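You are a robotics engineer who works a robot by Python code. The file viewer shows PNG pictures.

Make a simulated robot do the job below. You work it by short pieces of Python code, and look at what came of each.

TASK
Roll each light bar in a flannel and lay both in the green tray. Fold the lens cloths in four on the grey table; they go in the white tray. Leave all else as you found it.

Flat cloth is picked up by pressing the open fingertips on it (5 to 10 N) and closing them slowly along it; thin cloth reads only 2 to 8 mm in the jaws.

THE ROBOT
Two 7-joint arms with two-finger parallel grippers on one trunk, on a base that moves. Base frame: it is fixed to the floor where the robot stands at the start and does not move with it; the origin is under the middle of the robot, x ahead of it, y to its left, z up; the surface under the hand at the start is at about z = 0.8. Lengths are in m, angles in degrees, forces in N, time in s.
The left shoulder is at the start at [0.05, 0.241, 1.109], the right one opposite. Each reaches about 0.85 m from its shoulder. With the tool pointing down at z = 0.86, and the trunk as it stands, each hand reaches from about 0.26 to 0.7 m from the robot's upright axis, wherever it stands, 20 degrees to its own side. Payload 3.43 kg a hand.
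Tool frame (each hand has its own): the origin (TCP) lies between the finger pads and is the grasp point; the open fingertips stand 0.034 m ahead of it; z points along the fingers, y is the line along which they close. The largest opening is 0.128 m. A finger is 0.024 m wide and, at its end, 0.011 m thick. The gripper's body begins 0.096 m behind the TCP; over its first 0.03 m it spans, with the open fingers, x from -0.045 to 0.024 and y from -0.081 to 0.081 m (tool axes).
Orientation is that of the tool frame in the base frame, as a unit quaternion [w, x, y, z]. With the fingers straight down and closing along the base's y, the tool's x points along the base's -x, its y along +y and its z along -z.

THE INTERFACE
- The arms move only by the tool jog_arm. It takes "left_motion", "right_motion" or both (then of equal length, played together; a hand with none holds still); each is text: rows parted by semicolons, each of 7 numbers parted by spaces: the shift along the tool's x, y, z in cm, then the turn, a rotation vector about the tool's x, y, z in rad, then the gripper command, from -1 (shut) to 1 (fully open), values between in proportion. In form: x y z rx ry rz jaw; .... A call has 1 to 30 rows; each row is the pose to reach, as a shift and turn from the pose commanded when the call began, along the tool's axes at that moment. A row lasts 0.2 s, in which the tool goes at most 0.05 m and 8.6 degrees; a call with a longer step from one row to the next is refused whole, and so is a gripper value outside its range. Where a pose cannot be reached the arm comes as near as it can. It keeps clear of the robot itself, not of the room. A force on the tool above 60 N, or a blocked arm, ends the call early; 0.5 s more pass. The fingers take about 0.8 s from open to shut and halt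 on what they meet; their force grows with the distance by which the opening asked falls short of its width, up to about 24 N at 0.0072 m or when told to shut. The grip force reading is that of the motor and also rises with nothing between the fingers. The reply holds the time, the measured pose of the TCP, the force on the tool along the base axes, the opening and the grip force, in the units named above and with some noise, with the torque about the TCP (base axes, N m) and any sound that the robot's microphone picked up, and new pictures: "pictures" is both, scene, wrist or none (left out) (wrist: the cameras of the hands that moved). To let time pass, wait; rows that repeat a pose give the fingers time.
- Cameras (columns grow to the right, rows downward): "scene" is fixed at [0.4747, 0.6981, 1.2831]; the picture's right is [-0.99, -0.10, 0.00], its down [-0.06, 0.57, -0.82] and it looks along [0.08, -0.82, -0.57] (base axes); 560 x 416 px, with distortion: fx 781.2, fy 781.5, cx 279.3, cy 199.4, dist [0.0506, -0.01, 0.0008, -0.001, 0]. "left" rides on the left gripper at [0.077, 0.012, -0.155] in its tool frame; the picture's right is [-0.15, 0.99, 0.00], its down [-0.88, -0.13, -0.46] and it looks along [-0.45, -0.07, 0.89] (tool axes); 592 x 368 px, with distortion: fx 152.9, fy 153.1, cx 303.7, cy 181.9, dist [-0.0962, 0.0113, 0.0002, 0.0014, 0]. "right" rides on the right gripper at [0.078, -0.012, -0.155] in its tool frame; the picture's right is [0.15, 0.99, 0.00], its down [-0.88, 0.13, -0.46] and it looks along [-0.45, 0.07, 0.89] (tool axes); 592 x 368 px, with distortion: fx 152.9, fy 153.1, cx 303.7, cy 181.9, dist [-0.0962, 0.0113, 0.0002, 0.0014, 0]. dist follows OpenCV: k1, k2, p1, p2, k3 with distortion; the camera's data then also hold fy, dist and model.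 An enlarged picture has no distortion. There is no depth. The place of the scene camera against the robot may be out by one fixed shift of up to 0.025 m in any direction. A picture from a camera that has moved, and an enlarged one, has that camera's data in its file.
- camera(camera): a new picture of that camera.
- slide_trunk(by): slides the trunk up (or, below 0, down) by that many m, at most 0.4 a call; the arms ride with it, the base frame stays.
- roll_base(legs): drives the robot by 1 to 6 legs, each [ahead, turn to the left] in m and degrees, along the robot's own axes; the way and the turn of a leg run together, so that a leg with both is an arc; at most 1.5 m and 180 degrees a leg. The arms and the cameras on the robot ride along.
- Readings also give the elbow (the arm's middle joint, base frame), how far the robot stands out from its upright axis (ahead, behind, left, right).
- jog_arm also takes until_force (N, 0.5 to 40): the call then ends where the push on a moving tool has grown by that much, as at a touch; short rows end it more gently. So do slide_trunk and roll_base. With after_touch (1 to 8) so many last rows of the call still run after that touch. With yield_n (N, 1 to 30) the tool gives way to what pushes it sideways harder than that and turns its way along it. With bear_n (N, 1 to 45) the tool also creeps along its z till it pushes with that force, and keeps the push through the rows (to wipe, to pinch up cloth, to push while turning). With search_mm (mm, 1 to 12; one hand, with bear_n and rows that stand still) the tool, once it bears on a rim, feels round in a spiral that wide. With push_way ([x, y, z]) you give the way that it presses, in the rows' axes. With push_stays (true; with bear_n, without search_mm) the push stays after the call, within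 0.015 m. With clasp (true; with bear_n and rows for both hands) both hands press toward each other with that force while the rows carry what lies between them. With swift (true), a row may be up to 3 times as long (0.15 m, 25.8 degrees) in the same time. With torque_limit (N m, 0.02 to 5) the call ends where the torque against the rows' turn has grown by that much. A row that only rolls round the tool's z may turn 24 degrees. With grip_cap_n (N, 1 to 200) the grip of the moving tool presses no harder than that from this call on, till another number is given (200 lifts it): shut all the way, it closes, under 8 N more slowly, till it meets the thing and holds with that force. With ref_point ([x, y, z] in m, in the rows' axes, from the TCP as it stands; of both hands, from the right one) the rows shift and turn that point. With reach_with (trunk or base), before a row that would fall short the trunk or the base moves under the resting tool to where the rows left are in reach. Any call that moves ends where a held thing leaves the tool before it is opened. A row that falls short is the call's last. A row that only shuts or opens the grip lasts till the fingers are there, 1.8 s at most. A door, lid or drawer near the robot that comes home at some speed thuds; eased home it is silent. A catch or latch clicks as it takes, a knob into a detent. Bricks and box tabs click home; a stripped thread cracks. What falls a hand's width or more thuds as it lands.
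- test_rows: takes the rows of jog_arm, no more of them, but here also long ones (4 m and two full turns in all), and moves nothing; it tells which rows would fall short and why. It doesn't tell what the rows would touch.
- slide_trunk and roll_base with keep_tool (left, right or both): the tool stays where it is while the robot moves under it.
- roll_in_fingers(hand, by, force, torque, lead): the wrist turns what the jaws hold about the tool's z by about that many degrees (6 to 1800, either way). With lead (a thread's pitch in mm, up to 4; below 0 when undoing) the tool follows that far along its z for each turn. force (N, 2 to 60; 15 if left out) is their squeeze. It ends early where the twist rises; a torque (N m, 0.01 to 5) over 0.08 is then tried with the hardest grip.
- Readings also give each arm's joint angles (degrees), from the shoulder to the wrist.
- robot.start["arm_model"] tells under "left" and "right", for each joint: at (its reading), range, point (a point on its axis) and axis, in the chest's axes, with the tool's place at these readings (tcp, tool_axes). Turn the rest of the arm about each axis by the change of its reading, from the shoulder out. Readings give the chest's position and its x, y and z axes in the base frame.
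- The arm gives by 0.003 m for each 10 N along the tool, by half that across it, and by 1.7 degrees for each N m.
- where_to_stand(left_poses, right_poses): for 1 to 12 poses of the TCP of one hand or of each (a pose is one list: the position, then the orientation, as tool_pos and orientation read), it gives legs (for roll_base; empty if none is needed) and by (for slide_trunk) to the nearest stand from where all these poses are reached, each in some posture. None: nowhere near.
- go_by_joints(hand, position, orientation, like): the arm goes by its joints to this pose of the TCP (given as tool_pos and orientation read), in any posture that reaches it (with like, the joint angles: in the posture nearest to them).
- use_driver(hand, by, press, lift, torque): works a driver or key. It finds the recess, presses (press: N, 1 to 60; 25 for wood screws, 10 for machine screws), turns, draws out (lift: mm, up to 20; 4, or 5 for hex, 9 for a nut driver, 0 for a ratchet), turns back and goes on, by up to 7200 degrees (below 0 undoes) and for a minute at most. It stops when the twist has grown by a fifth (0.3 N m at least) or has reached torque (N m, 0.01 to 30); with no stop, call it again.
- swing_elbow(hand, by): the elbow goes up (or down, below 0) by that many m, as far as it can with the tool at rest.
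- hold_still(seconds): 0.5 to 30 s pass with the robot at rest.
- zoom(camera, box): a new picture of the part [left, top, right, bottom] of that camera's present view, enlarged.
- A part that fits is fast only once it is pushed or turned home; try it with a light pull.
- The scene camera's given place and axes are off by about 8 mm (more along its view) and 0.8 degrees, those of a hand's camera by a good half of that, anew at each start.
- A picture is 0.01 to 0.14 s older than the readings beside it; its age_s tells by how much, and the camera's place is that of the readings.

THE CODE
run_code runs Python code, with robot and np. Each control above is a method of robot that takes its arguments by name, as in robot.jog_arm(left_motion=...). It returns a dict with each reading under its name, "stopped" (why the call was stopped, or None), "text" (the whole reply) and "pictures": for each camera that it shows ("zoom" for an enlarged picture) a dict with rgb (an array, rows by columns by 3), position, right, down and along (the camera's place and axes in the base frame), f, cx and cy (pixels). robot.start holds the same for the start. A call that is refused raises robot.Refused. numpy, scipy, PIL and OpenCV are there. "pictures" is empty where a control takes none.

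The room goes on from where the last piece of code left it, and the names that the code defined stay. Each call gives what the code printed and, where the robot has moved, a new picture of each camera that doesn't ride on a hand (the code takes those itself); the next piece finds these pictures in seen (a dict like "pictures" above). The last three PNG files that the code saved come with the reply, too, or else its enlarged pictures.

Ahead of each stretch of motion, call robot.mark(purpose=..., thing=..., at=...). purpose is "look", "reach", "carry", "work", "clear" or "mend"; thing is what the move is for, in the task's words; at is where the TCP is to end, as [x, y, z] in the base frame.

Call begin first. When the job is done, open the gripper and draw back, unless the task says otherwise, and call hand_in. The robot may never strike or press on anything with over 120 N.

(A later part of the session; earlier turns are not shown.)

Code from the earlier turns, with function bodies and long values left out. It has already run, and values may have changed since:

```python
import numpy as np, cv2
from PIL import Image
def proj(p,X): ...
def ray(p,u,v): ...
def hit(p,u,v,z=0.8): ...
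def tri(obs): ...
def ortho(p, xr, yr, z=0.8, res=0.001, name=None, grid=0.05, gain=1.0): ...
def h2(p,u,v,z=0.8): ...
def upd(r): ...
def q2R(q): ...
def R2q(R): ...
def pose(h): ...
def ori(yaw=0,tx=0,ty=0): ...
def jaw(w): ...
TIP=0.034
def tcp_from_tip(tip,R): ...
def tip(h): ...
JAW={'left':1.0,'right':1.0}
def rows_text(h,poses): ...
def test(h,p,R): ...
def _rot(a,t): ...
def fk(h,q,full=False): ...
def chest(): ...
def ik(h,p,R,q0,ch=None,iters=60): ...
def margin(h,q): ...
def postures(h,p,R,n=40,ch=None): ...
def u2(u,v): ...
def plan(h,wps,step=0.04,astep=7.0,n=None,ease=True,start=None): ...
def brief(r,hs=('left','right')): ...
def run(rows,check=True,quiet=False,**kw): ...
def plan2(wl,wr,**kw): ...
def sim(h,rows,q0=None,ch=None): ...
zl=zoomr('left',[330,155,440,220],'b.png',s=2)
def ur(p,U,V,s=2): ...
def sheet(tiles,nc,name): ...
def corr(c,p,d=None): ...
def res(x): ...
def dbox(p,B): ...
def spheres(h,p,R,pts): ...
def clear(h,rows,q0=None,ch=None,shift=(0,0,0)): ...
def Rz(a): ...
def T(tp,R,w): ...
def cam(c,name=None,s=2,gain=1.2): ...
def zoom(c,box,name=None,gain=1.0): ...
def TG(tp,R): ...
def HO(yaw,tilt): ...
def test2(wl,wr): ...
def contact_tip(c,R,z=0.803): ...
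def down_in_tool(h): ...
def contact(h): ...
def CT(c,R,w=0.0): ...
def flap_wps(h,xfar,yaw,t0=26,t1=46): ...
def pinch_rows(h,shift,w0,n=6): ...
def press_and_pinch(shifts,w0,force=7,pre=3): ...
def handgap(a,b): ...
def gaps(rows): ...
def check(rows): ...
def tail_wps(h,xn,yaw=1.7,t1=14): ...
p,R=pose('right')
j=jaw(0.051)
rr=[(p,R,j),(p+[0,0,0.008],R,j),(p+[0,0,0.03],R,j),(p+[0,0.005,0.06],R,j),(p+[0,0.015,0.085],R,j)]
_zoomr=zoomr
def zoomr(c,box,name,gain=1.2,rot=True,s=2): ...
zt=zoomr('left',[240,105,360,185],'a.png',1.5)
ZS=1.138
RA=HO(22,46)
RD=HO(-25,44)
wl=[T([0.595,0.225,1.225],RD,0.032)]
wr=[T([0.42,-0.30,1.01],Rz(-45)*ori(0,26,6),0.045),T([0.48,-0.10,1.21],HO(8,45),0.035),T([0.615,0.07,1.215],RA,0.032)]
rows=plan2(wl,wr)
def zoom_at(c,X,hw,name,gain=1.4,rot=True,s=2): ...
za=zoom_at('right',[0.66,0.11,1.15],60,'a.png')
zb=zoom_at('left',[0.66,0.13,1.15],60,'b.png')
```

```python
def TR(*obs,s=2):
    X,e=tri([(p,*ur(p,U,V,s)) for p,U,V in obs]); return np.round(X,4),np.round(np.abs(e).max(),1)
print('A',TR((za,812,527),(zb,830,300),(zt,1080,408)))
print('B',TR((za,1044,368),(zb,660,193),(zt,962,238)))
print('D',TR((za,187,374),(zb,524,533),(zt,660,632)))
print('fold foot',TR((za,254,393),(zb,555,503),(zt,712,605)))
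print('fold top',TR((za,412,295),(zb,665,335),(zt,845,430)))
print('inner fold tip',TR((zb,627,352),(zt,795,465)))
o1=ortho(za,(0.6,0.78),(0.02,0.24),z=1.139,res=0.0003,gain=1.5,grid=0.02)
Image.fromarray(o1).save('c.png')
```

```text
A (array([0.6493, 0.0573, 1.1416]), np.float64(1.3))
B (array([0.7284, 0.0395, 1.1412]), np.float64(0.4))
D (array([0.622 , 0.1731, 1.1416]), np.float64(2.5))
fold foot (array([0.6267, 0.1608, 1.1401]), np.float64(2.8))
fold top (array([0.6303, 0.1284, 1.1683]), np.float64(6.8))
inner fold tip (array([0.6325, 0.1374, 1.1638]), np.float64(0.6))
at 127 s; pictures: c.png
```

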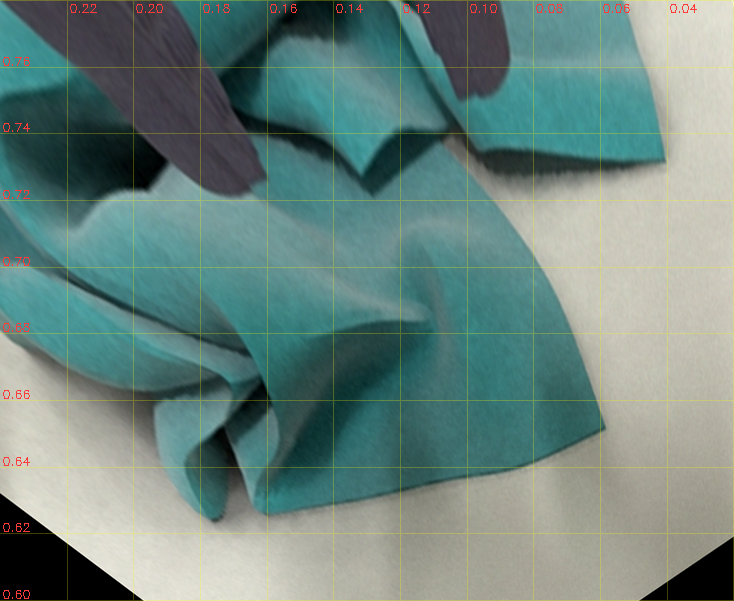

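```python
ta=contact_tip([0.648,0.087],RA,1.146)
rows={'right':plan('right',[T(ta+[-0.008,-0.004,0.025],RA,0.032),T(ta,RA,0.032)],step=0.015)}; check(rows)
robot.mark(purpose='reach',thing='teal lens cloth',at=rows['right'][-1][0].tolist())
r=run(rows)
r=run({'right':[(*pose('right'),JAW['right'])]*5},bear_n=6,push_way=down_in_tool('right')); print(contact('right'))
za=zoom_at('right',tip('right'),50,'a.png')
```

```text
right rows 7 ik True shelf clearance 0.090 at row 6 min margin 21 q end [ 114.   -2.  -83.   53. -101.   71. -144.] elbow [ 0.311 -0.213  1.24 ]
hand gap 0.075 at row 6
t 128.4 stopped: None
  right tcp [0.6336 0.081  1.1784] tip [0.6563 0.0901 1.1548] F [-2.4, 1.3, 0.2] w 0.0322 g 0.1 q [114.0, -1.8, -83.1, 52.2, -100.6, 71.2, -143.6]
  > right joints allow a turn about the tool's z of: [320.0, -30.0]
t 129.7 stopped: None
  right tcp [0.6328 0.0813 1.1732] tip [0.6557 0.0905 1.1498] F [-0.9, -0.4, 3.9] w 0.0322 g 0.0 q [113.4, -0.9, -83.6, 54.4, -101.5, 70.4, -142.1]
  > right joints allow a turn about the tool's z of: [320.0, -30.0]
[0.6481 0.0874 1.1411]
at 130 s; pictures: scene, a.png
```

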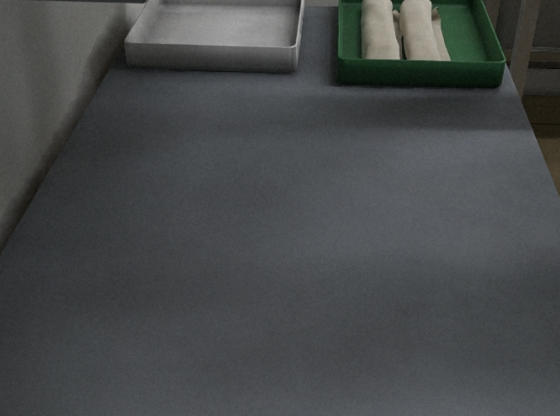

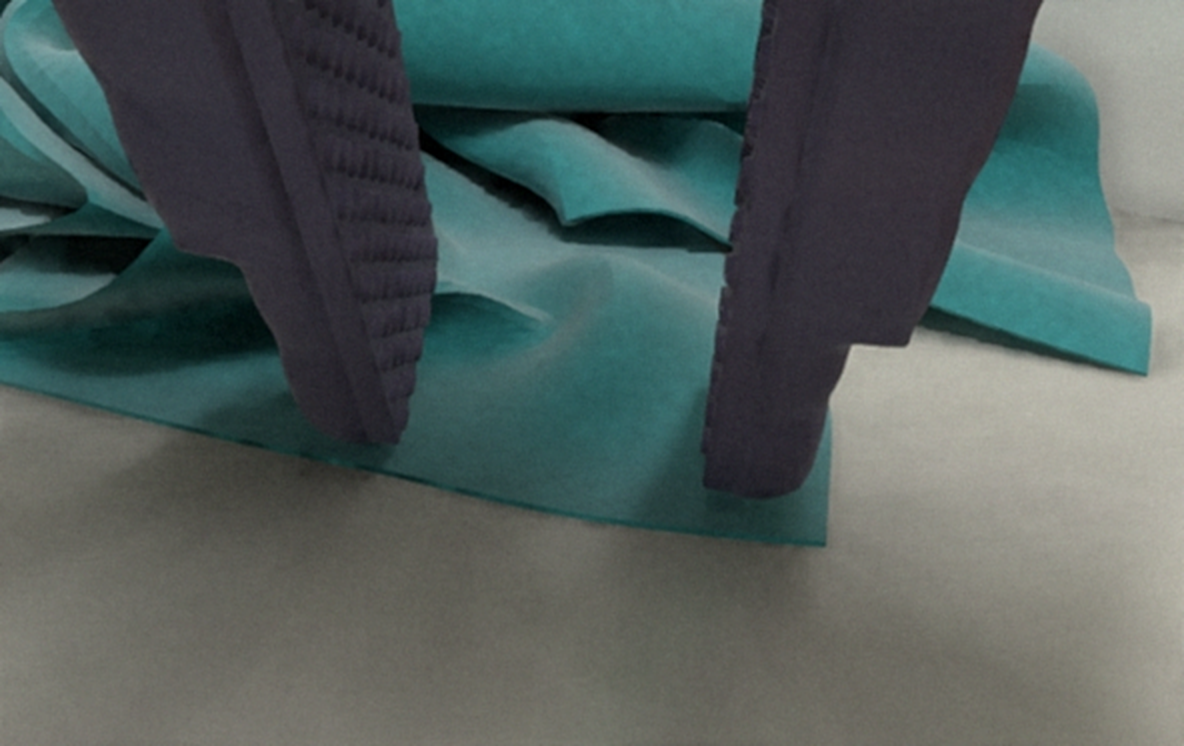

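```python
def pinch_rows(h,shift,w0,n=None):
    n=n or max(3,int(round((w0-0.014)/0.0055)))
    p,R=pose(h); out=[]
    for i in range(1,n+1): out.append((p+np.asarray(shift)*i/(n+2),R,jaw(w0-(w0-0.014)*i/n)))
    return out+[(p+np.asarray(shift),R,-1.0)]*4
robot.mark(purpose='work',thing='teal lens cloth',at=pose('right')[0].tolist())
r=press_and_pinch({'right':[0,0,0]},0.032,force=7,pre=3); print(contact('right'))
za=zoom_at('right',tip('right'),50,'a.png'); zb=zoom_at('left',[0.65,0.12,1.15],50,'b.png')
```

```text
t 132.6 stopped: None
  right tcp [0.6324 0.081  1.1731] tip [0.6553 0.0903 1.1498] F [-0.2, 0.0, 6.8] w 0.0019 g 24.1 q [113.3, -0.6, -83.6, 54.8, -101.6, 70.2, -141.7]
  > right joints allow a turn about the tool's z of: [320.0, -30.0]
[0.6477 0.0873 1.1411]
at 133 s; pictures: scene, a.png, b.png
```

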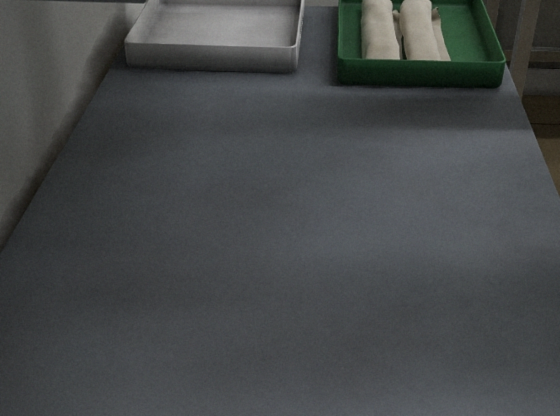

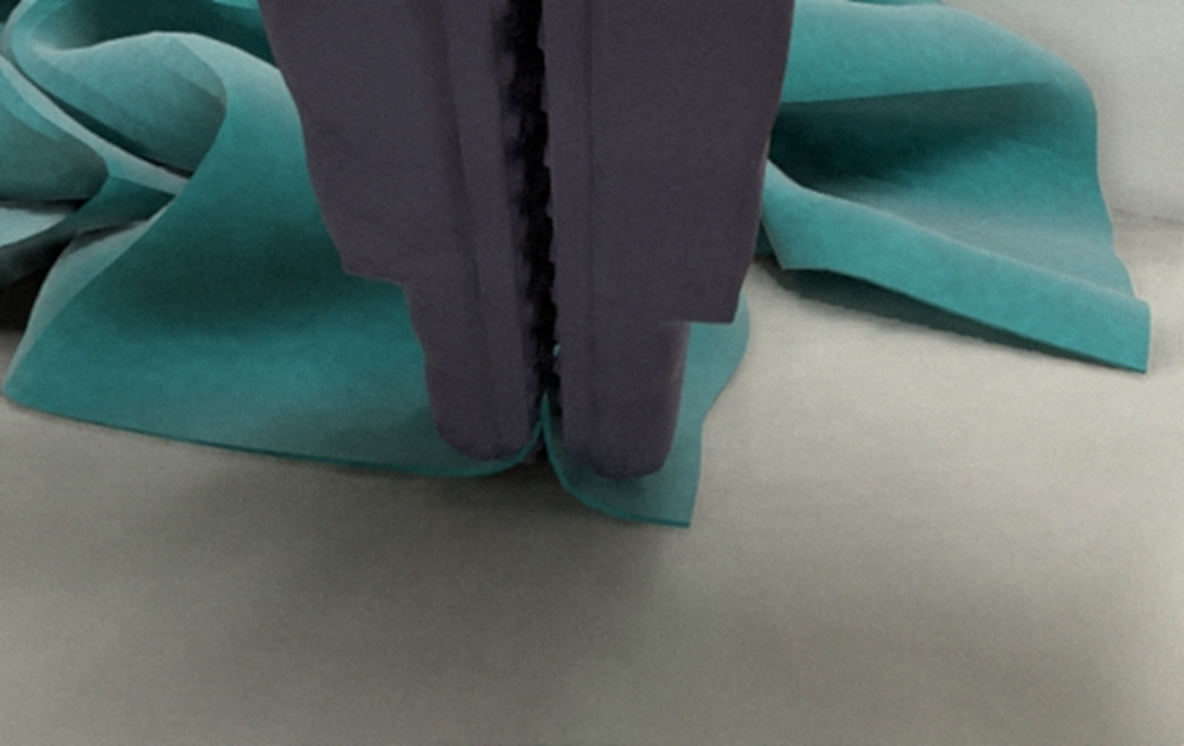

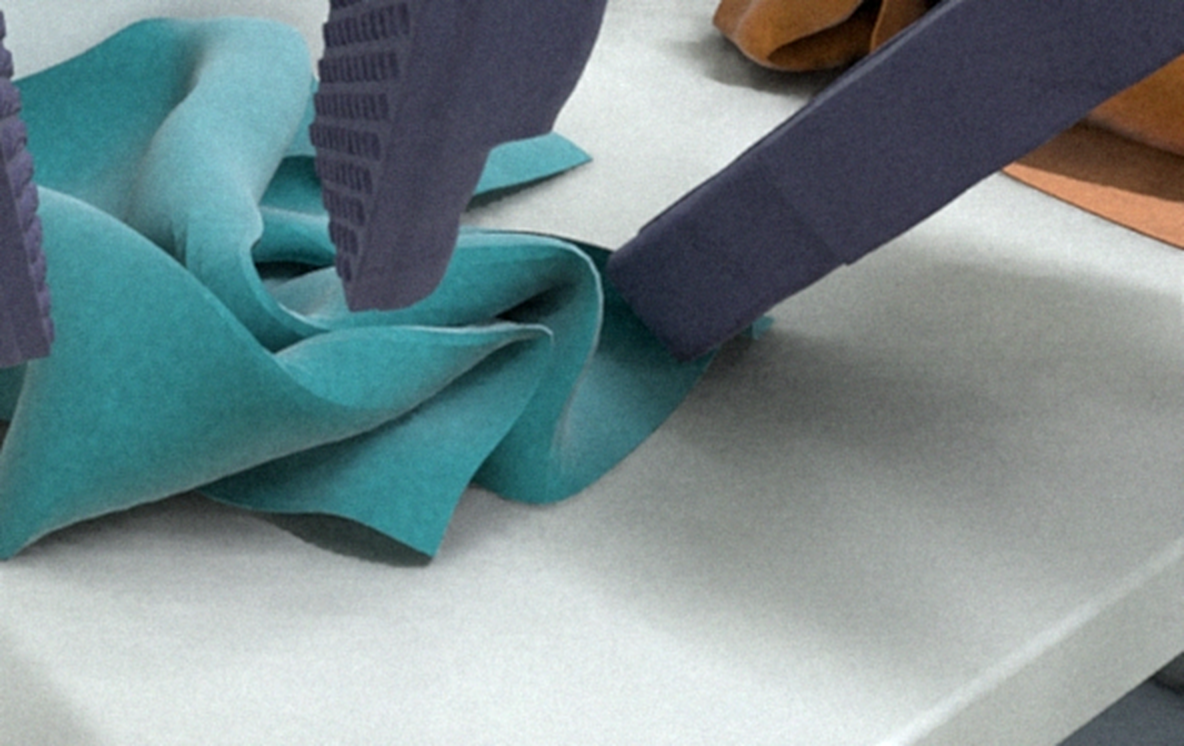

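```python
t=tip('right')
wr=[TG(t+[-0.004,-0.004,0.025],RA),TG([0.625,0.015,1.205],HO(14,46))]
rows={'right':plan('right',wr,step=0.018)}; check(rows)
robot.mark(purpose='work',thing='teal lens cloth',at=wr[-1][0].tolist())
r=run(rows)
za=zoom_at('right',[0.65,0.12,1.16],75,'a.png'); zb=zoom_at('left',[0.65,0.12,1.15],65,'b.png')
```

```text
right rows 8 ik True shelf clearance 0.093 at row 0 min margin 21 q end [ 120.    8.  -82.   65. -100.   80. -135.] elbow [ 0.295 -0.267  1.27 ]
hand gap 0.077 at row 0
t 134.7 stopped: None
  right tcp [0.6027 0.0097 1.2247] tip [0.6261 0.0155 1.2008] F [-0.4, 0.7, -1.6] w 0.0019 g 24.1 q [120.0, 8.1, -82.6, 63.9, -99.4, 80.4, -135.5]
  > right joints allow a turn about the tool's z of: [310.0, -30.0]
at 135 s; pictures: scene, a.png, b.png
```

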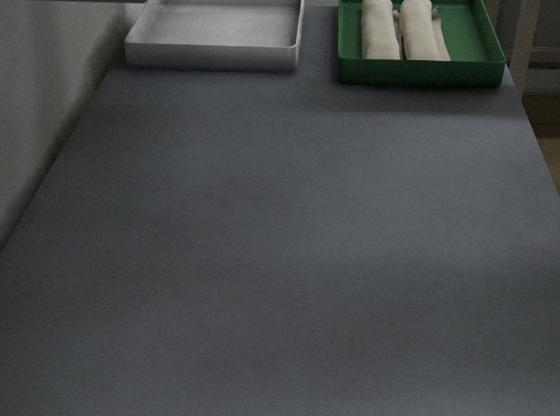

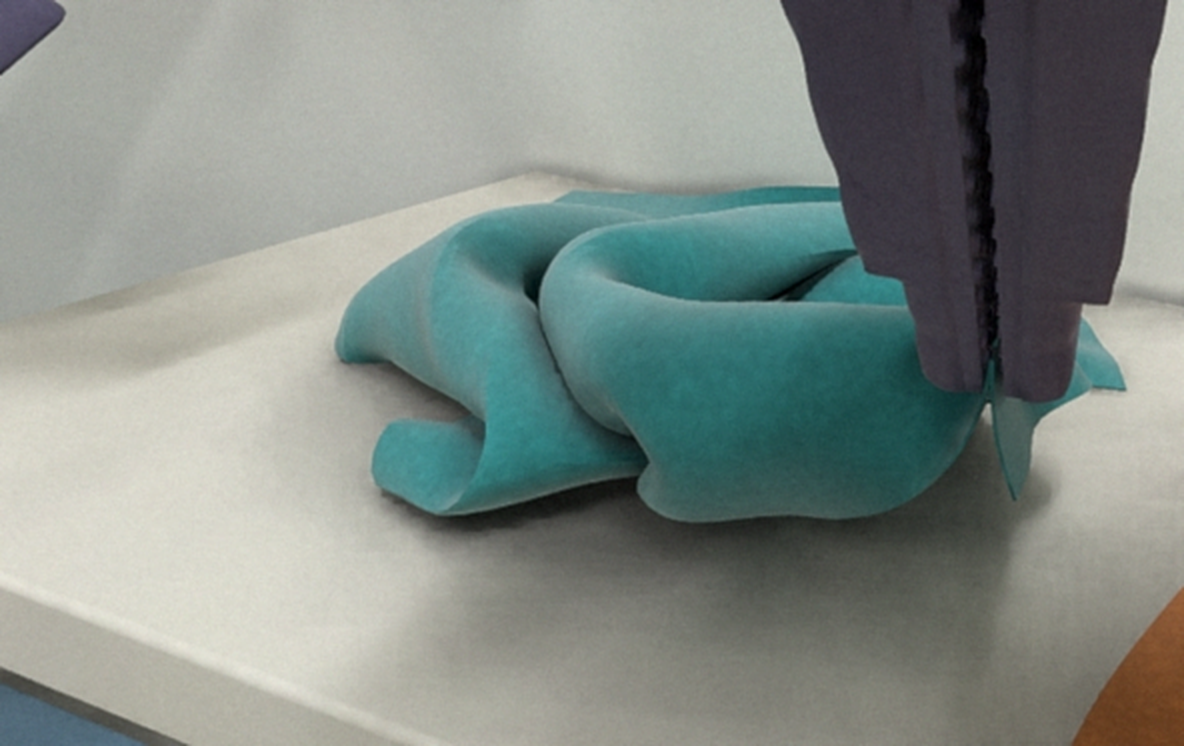

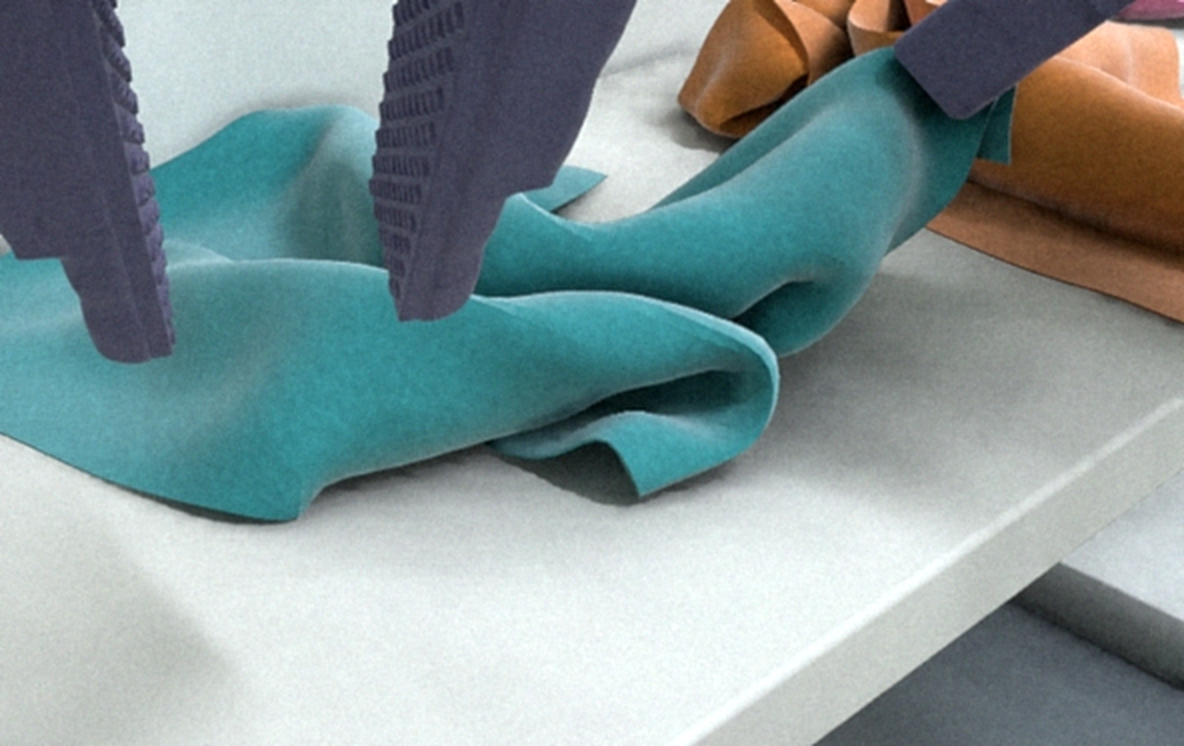

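```python
zd1=zoom_at('right',[0.625,0.135,1.15],32,'a.png',gain=1.6); zd2=zoom_at('left',[0.625,0.135,1.15],32,'b.png',gain=1.6)
print(TR((za,380,486),(zb,640,500)))
o1=ortho(zb,(0.58,0.72),(0.06,0.24),z=1.142,res=0.0003,gain=1.5,grid=0.02)
Image.fromarray(o1).save('c.png')
```

```text
(array([0.6014, 0.143 , 1.143 ]), np.float64(0.2))
at 135 s; pictures: a.png, b.png, c.png
```

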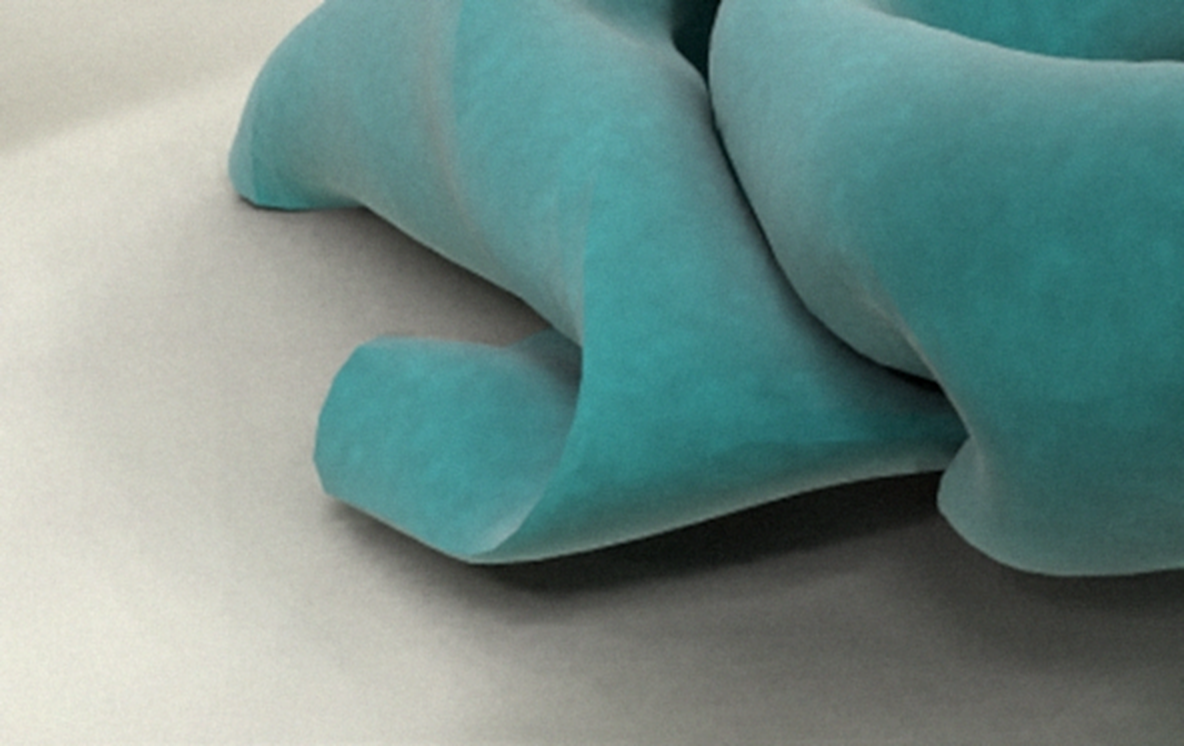

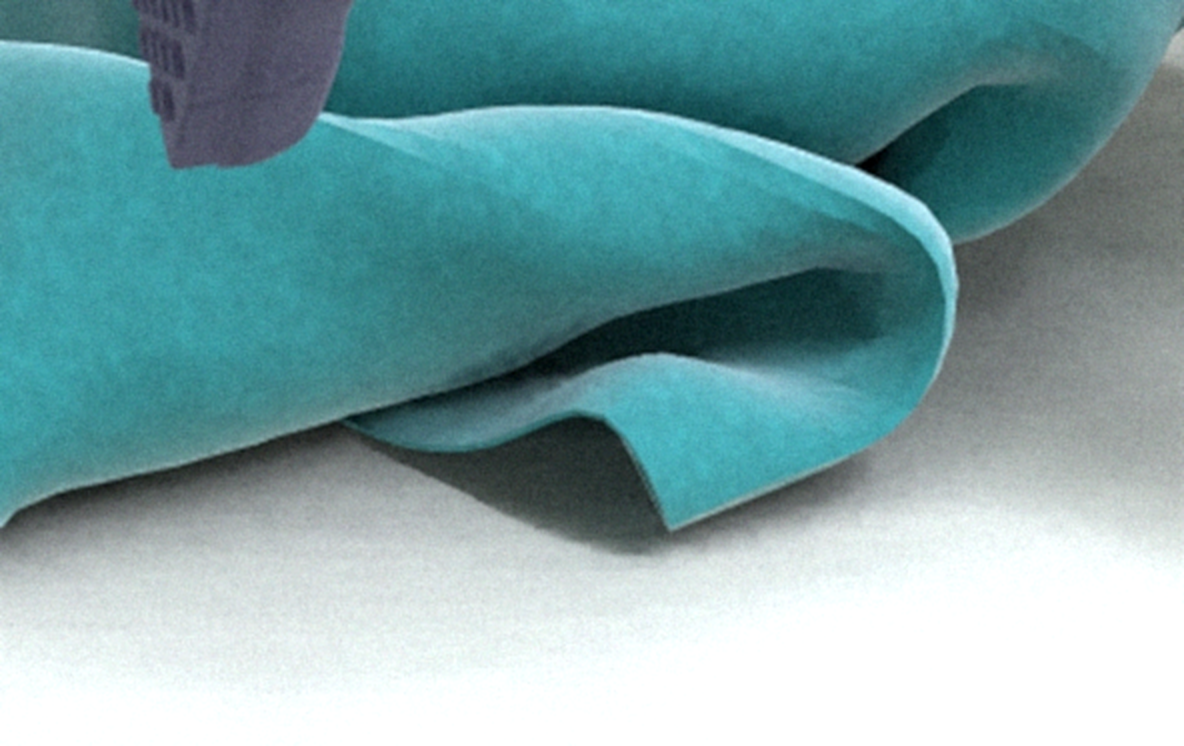

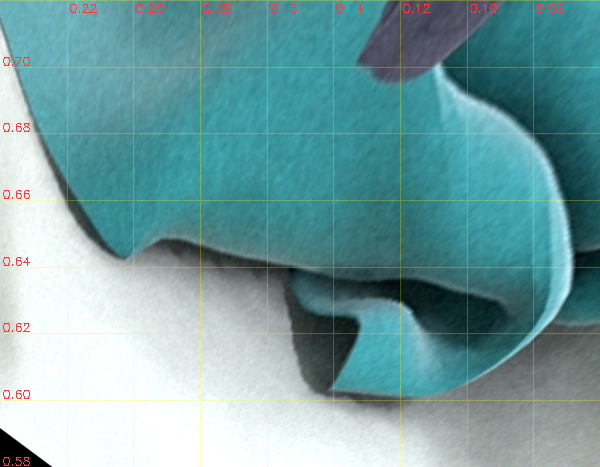

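```python
RD=HO(-12,44)
td=contact_tip([0.6085,0.1365],RD,1.144)
rows={'left':plan('left',[T([0.598,0.15,1.19],RD,0.027),T(td+[-0.006,0,0.012],RD,0.027),T(td,RD,0.027)],step=0.016)}; g=check(rows)
robot.mark(purpose='reach',thing='teal lens cloth',at=rows['left'][-1][0].tolist())
if g>0.015: r=run(rows)
print(contact('left'))
zd1=zoom_at('right',[0.615,0.135,1.15],32,'a.png',gain=1.6); zd2=zoom_at('left',tip('left'),45,'b.png',gain=1.6)
```

```text
left rows 11 ik True shelf clearance 0.092 at row 10 min margin 30 q end [115.  34. -83.  86.  80. -80.  43.] elbow [0.271 0.398 1.228]
hand gap 0.022 at row 10
t 137.4 stopped: None
  left tcp [0.5934 0.1395 1.1763] tip [0.6165 0.1345 1.1519] F [-1.6, -0.7, 2.4] w 0.0269 g 0.0 q [114.8, 34.0, -82.3, 86.7, 80.1, -79.7, 42.6]
  > left joints allow a turn about the tool's z of: [210.0, -130.0]
[0.6081 0.1364 1.1435]
at 137 s; pictures: scene, a.png, b.png
```

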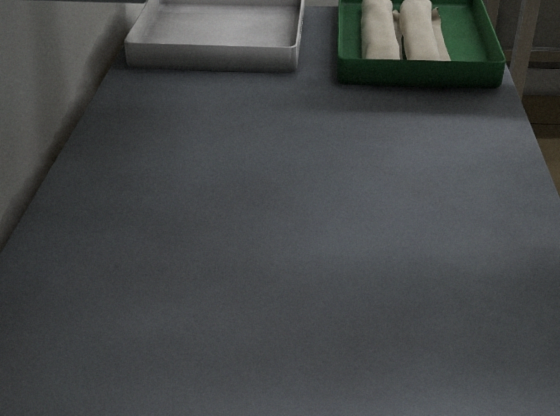

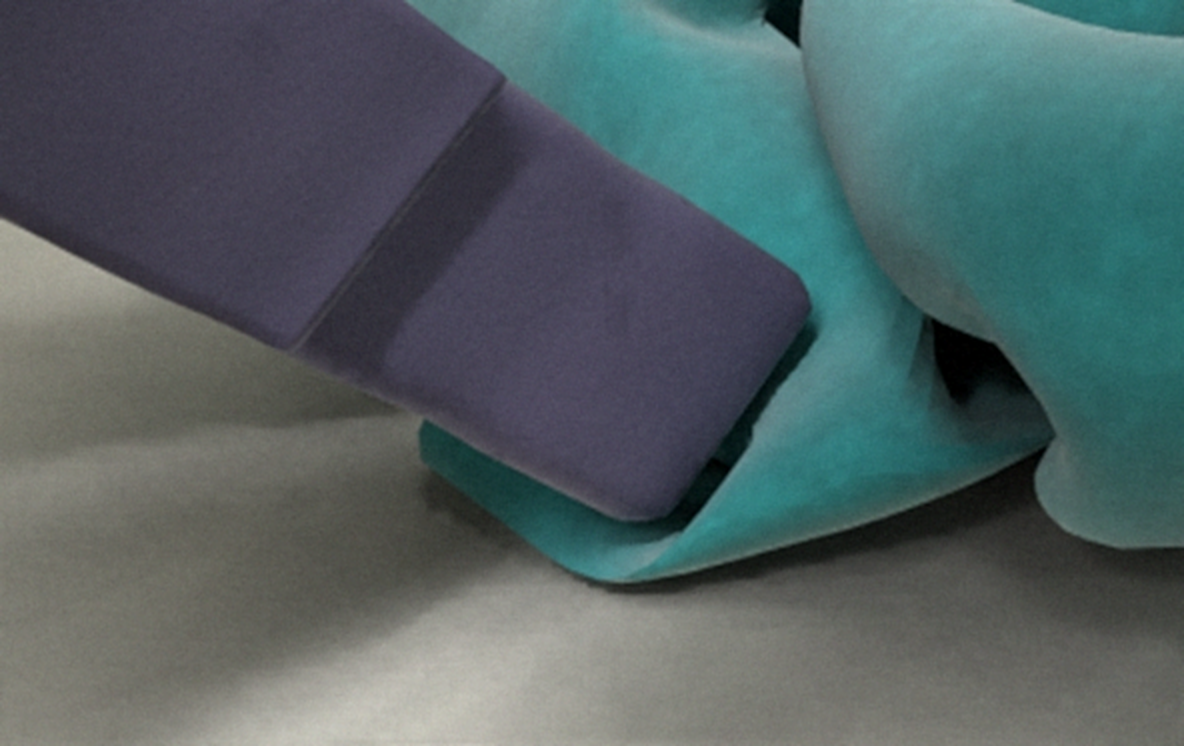

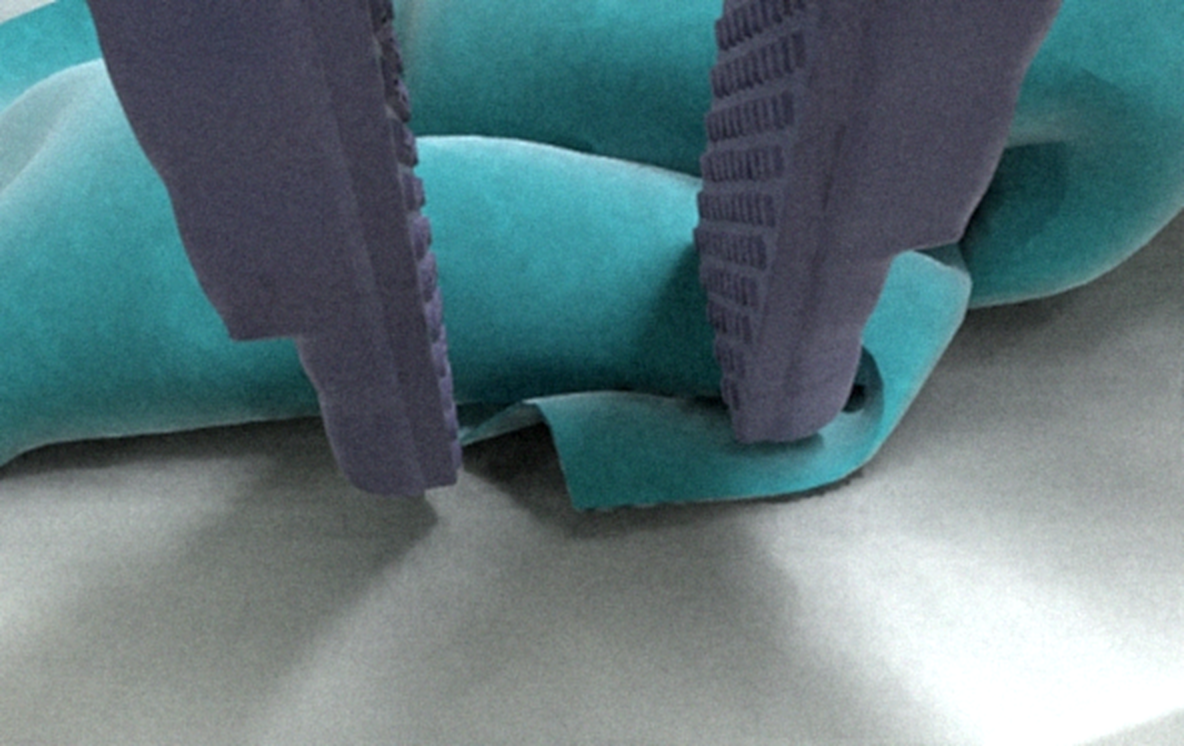

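```python
robot.mark(purpose='work',thing='teal lens cloth',at=pose('left')[0].tolist())
r=press_and_pinch({'left':[0,0,0]},0.027,force=7,pre=4); print(contact('left'))
zd1=zoom_at('right',[0.615,0.135,1.15],32,'a.png',gain=1.6); zd2=zoom_at('left',tip('left'),45,'b.png',gain=1.6)
```

```text
t 145.4 stopped: None
  left tcp [0.5925 0.139  1.1731] tip [0.6158 0.1339 1.1488] F [-0.3, -2.5, 7.1] w 0.0088 g 12.7 q [114.3, 34.5, -82.3, 87.7, 79.5, -79.2, 42.9]
  > left joints allow a turn about the tool's z of: [210.0, -130.0]
[0.6074 0.1358 1.1404]
at 145 s; pictures: scene, a.png, b.png
```

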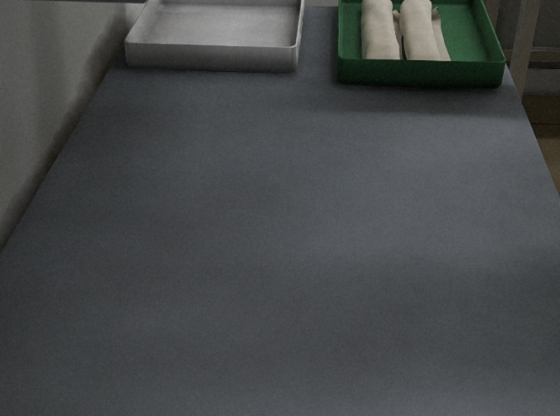

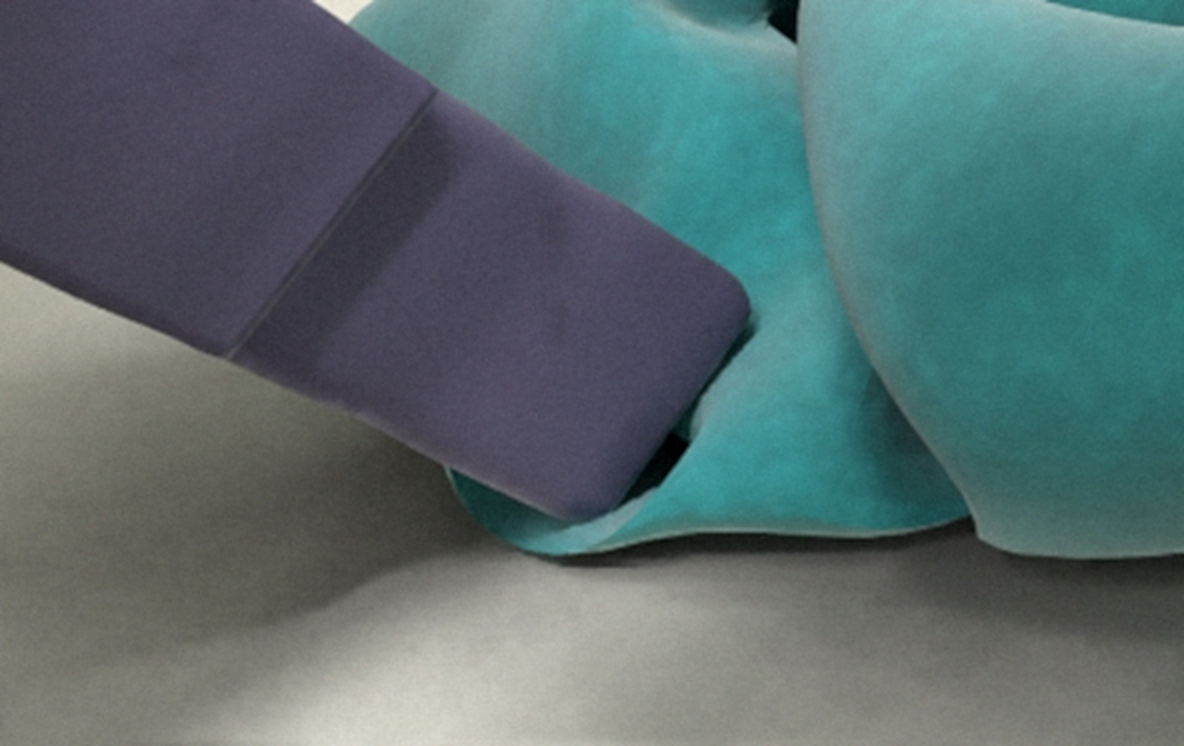

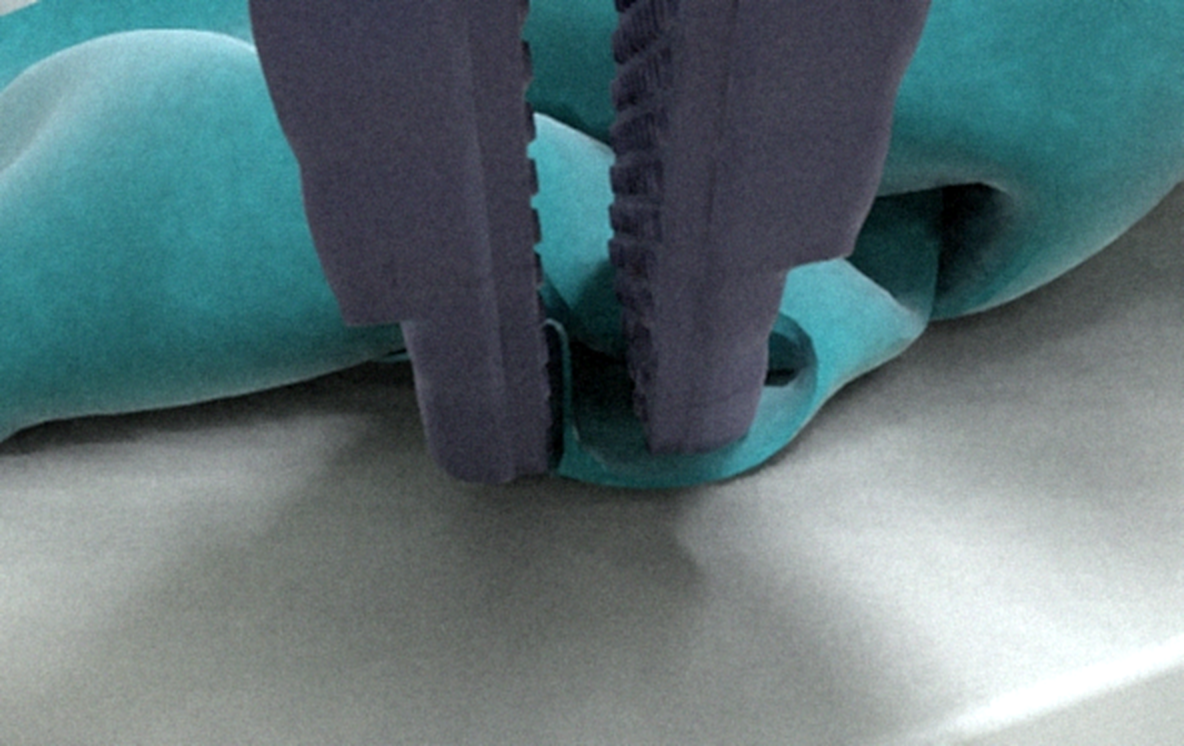

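```python
t=tip('left')
wl=[TG(t+[-0.006,0.003,0.025],RD),TG([0.595,0.185,1.215],HO(-10,44))]
wr=[TG([0.60,0.01,1.225],HO(10,45))]
rows=plan2(wl,wr,step=0.018); check(rows)
robot.mark(purpose='carry',thing='teal lens cloth',at=wl[-1][0].tolist())
r=run(rows)
za=zoom_at('right',[0.62,0.10,1.18],100,'a.png'); zb=zoom_at('left',[0.62,0.12,1.18],100,'b.png')
```

```text
left rows 7 ik True shelf clearance 0.097 at row 0 min margin 28 q end [121.  37. -79.  83.  85. -87.  37.] elbow [0.249 0.414 1.248]
right rows 7 ik True shelf clearance 0.140 at row 0 min margin 30 q end [ 124.    8.  -82.   65.  -98.   85. -130.] elbow [ 0.285 -0.263  1.287]
hand gap 0.022 at row 0
t 147.2 stopped: None
  left tcp [0.5724 0.1894 1.2369] tip [0.5955 0.1853 1.2122] F [-0.7, -1.4, 0.5] w 0.0018 g 24.1 q [119.9, 37.1, -78.0, 82.7, 84.1, -87.7, 37.2]
  right tcp [0.5768 0.0063 1.2485] tip [0.6005 0.0105 1.2245] F [-0.3, 0.8, -1.1] w 0.0019 g 23.8 q [123.7, 7.9, -82.1, 65.7, -98.6, 85.2, -130.6]
  > left joints allow a turn about the tool's z of: [210.0, -130.0]
  > right joints allow a turn about the tool's z of: [310.0, -40.0]
at 147 s; pictures: scene, a.png, b.png
```

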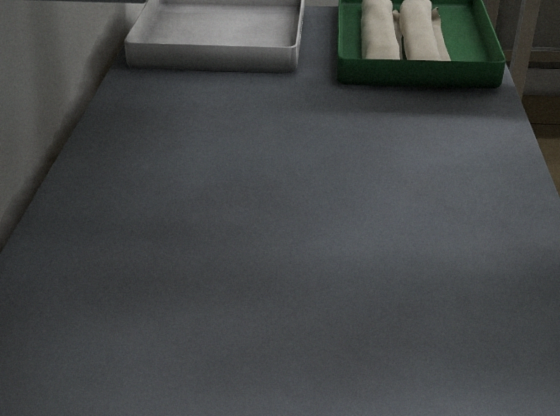

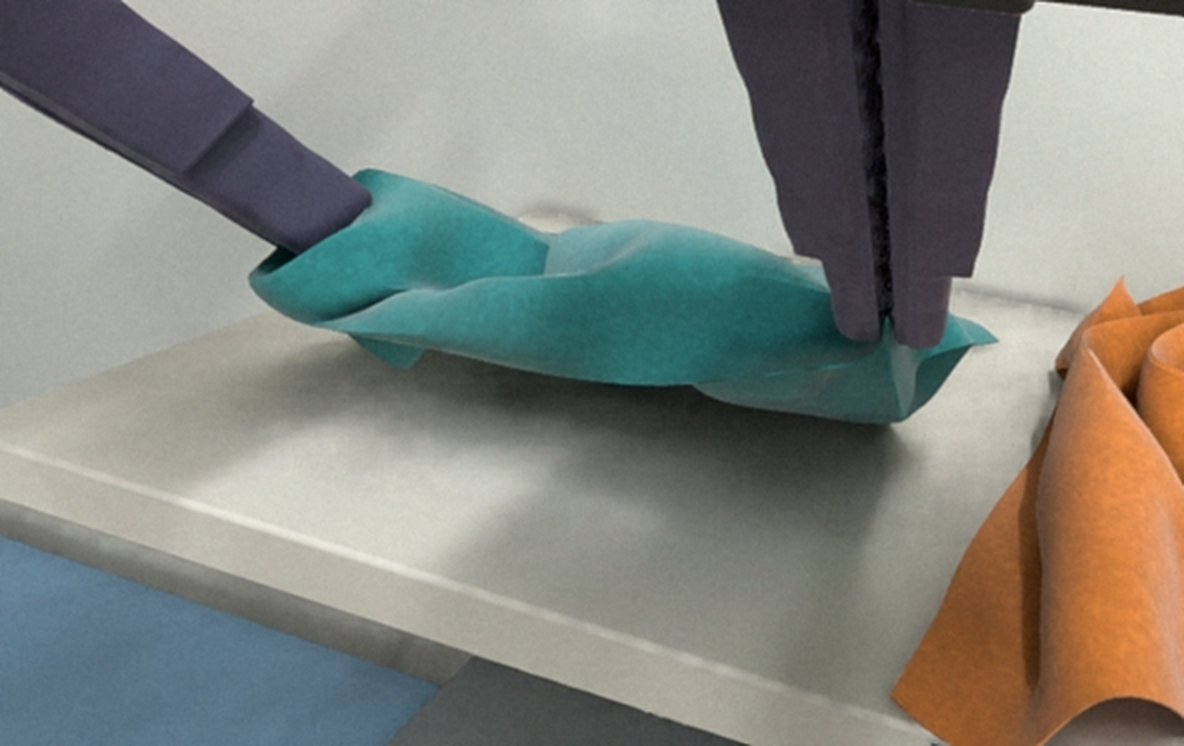

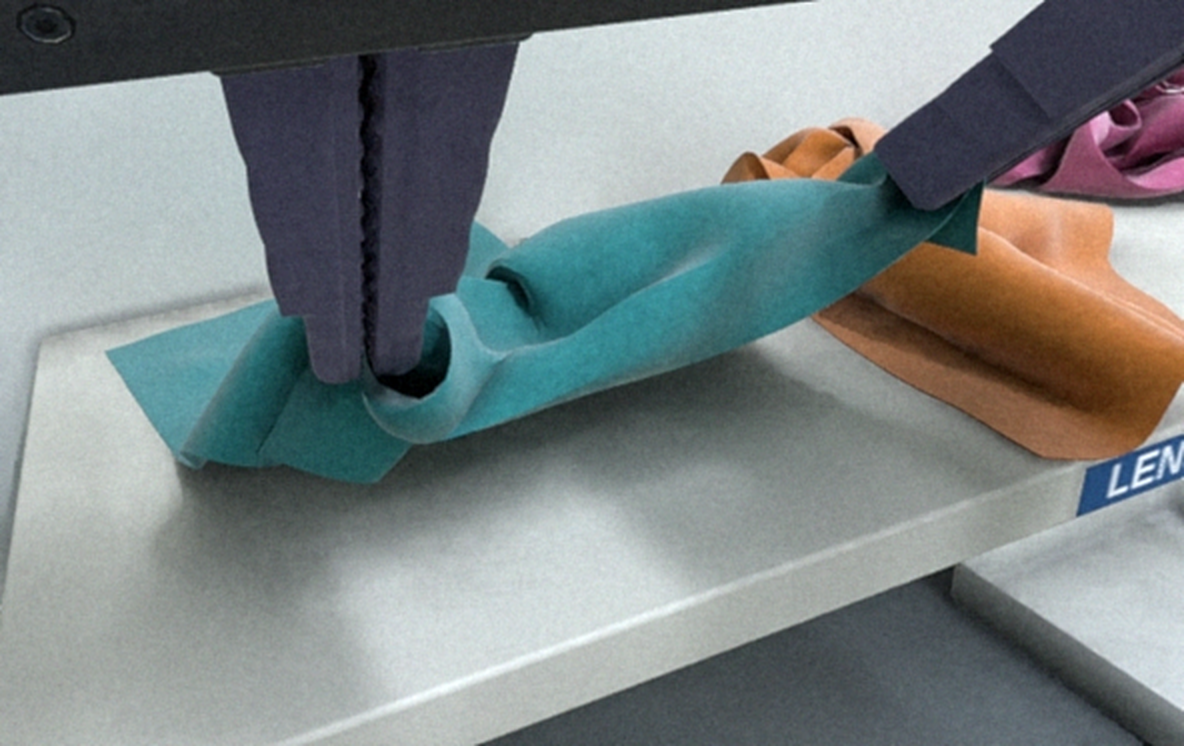

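```python
zd1=zoom_at('right',tip('left'),32,'a.png',gain=1.6); zd2=zoom_at('left',tip('left')+[0.01,0,-0.01],45,'b.png',gain=1.8)
```

```text
at 147 s; pictures: a.png, b.png
```

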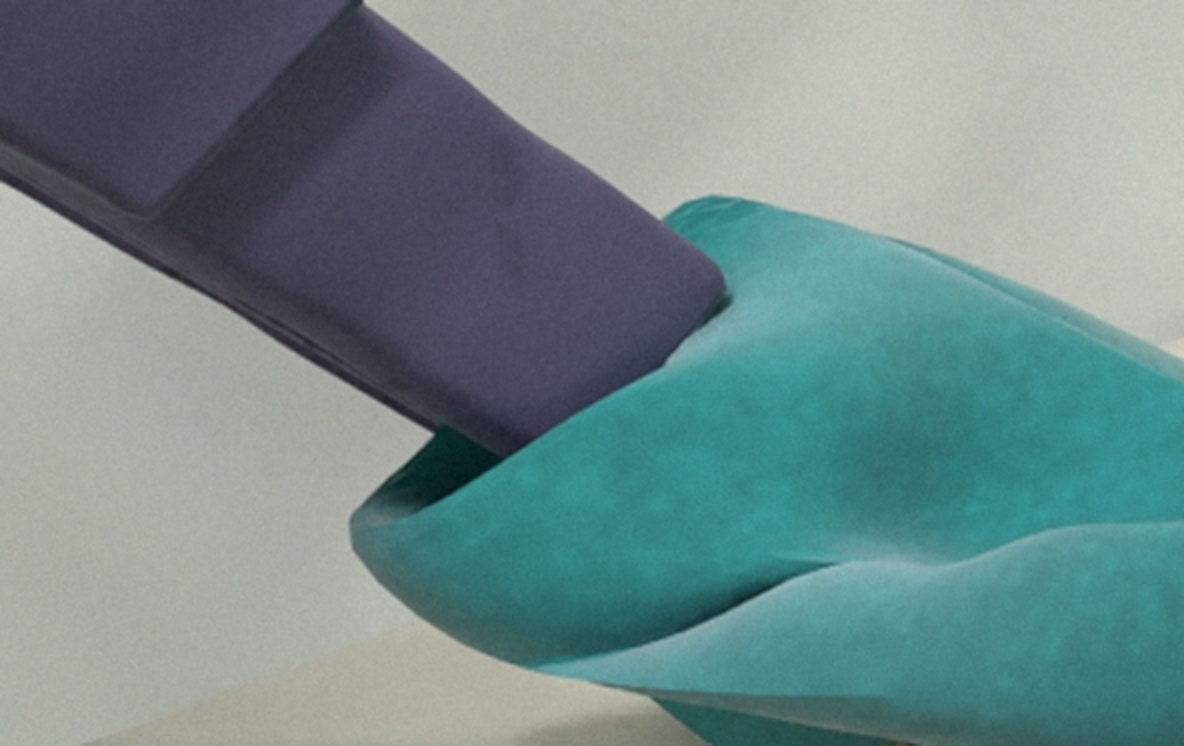

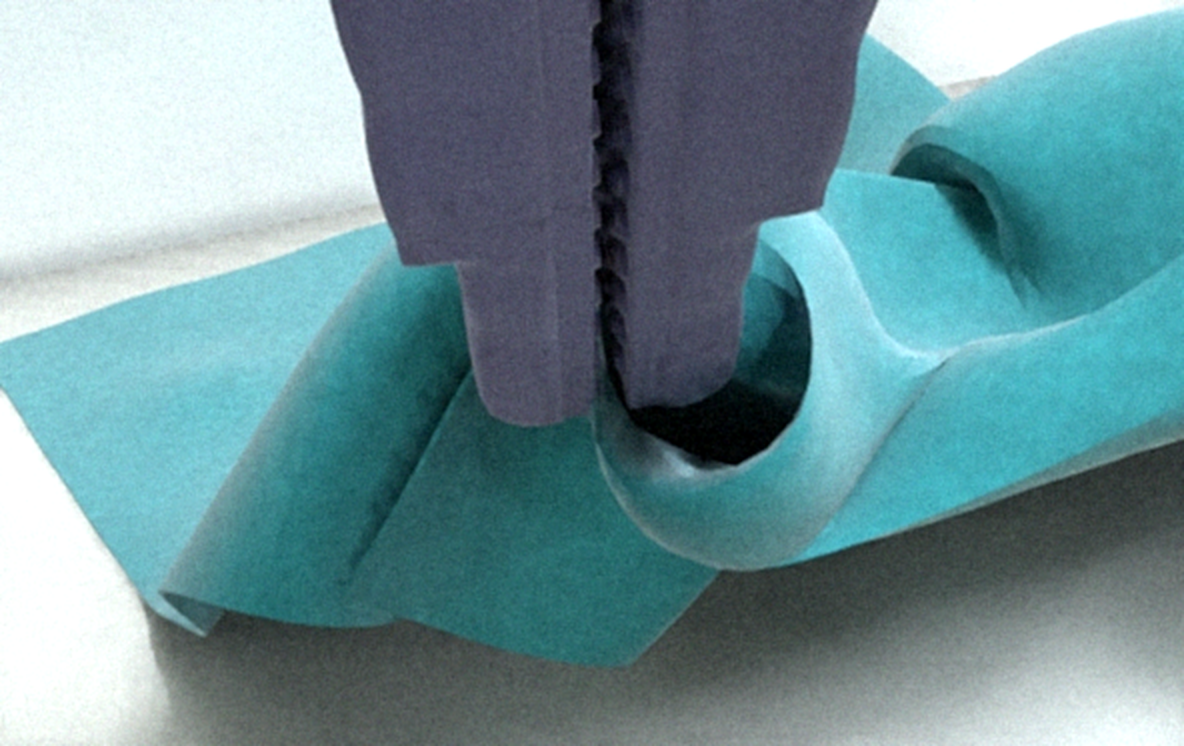

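```python
wl=[TG([0.55,0.215,1.27],HO(-8,44)),TG([0.46,0.22,1.26],HO(-8,44)),TG([0.42,0.20,1.17],HO(-8,42))]
wr=[TG([0.555,0.035,1.275],HO(8,44)),TG([0.46,0.035,1.26],HO(8,44)),TG([0.42,0.01,1.17],HO(8,42))]
rows=plan2(wl,wr,step=0.022); check(rows)
robot.mark(purpose='carry',thing='teal lens cloth',at=wl[-1][0].tolist())
r=run(rows)
za=zoom_at('right',[0.43,0.10,1.05],140,'a.png'); zb=zoom_at('left',[0.43,0.10,1.05],140,'b.png')
```

```text
left rows 16 ik True shelf clearance 0.165 at row 0 min margin 13 q end [126.  55. -72. 121.  96. -98.  60.] elbow [0.183 0.484 1.23 ]
right rows 16 ik True shelf clearance 0.174 at row 0 min margin 16 q end [128.  16. -77. 105. -90.  97. -97.] elbow [ 0.265 -0.308  1.304]
hand gap 0.058 at row 3
t 151.0 stopped: None
  left tcp [0.3979 0.2028 1.195 ] tip [0.4204 0.1998 1.1697] F [-0.1, -3.1, 1.7] w 0.0018 g 24.2 q [126.8, 54.9, -73.8, 121.0, 96.1, -97.2, 60.4]
  right tcp [0.3975 0.0074 1.1947] tip [0.4201 0.0107 1.1695] F [0.3, 2.9, 1.4] w 0.0019 g 24.2 q [128.3, 15.9, -76.8, 104.9, -90.0, 97.3, -97.0]
  > left joints allow a turn about the tool's z of: [230.0, -110.0]
  > right joints allow a turn about the tool's z of: [270.0, -70.0]
at 151 s; pictures: scene, a.png, b.png
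```

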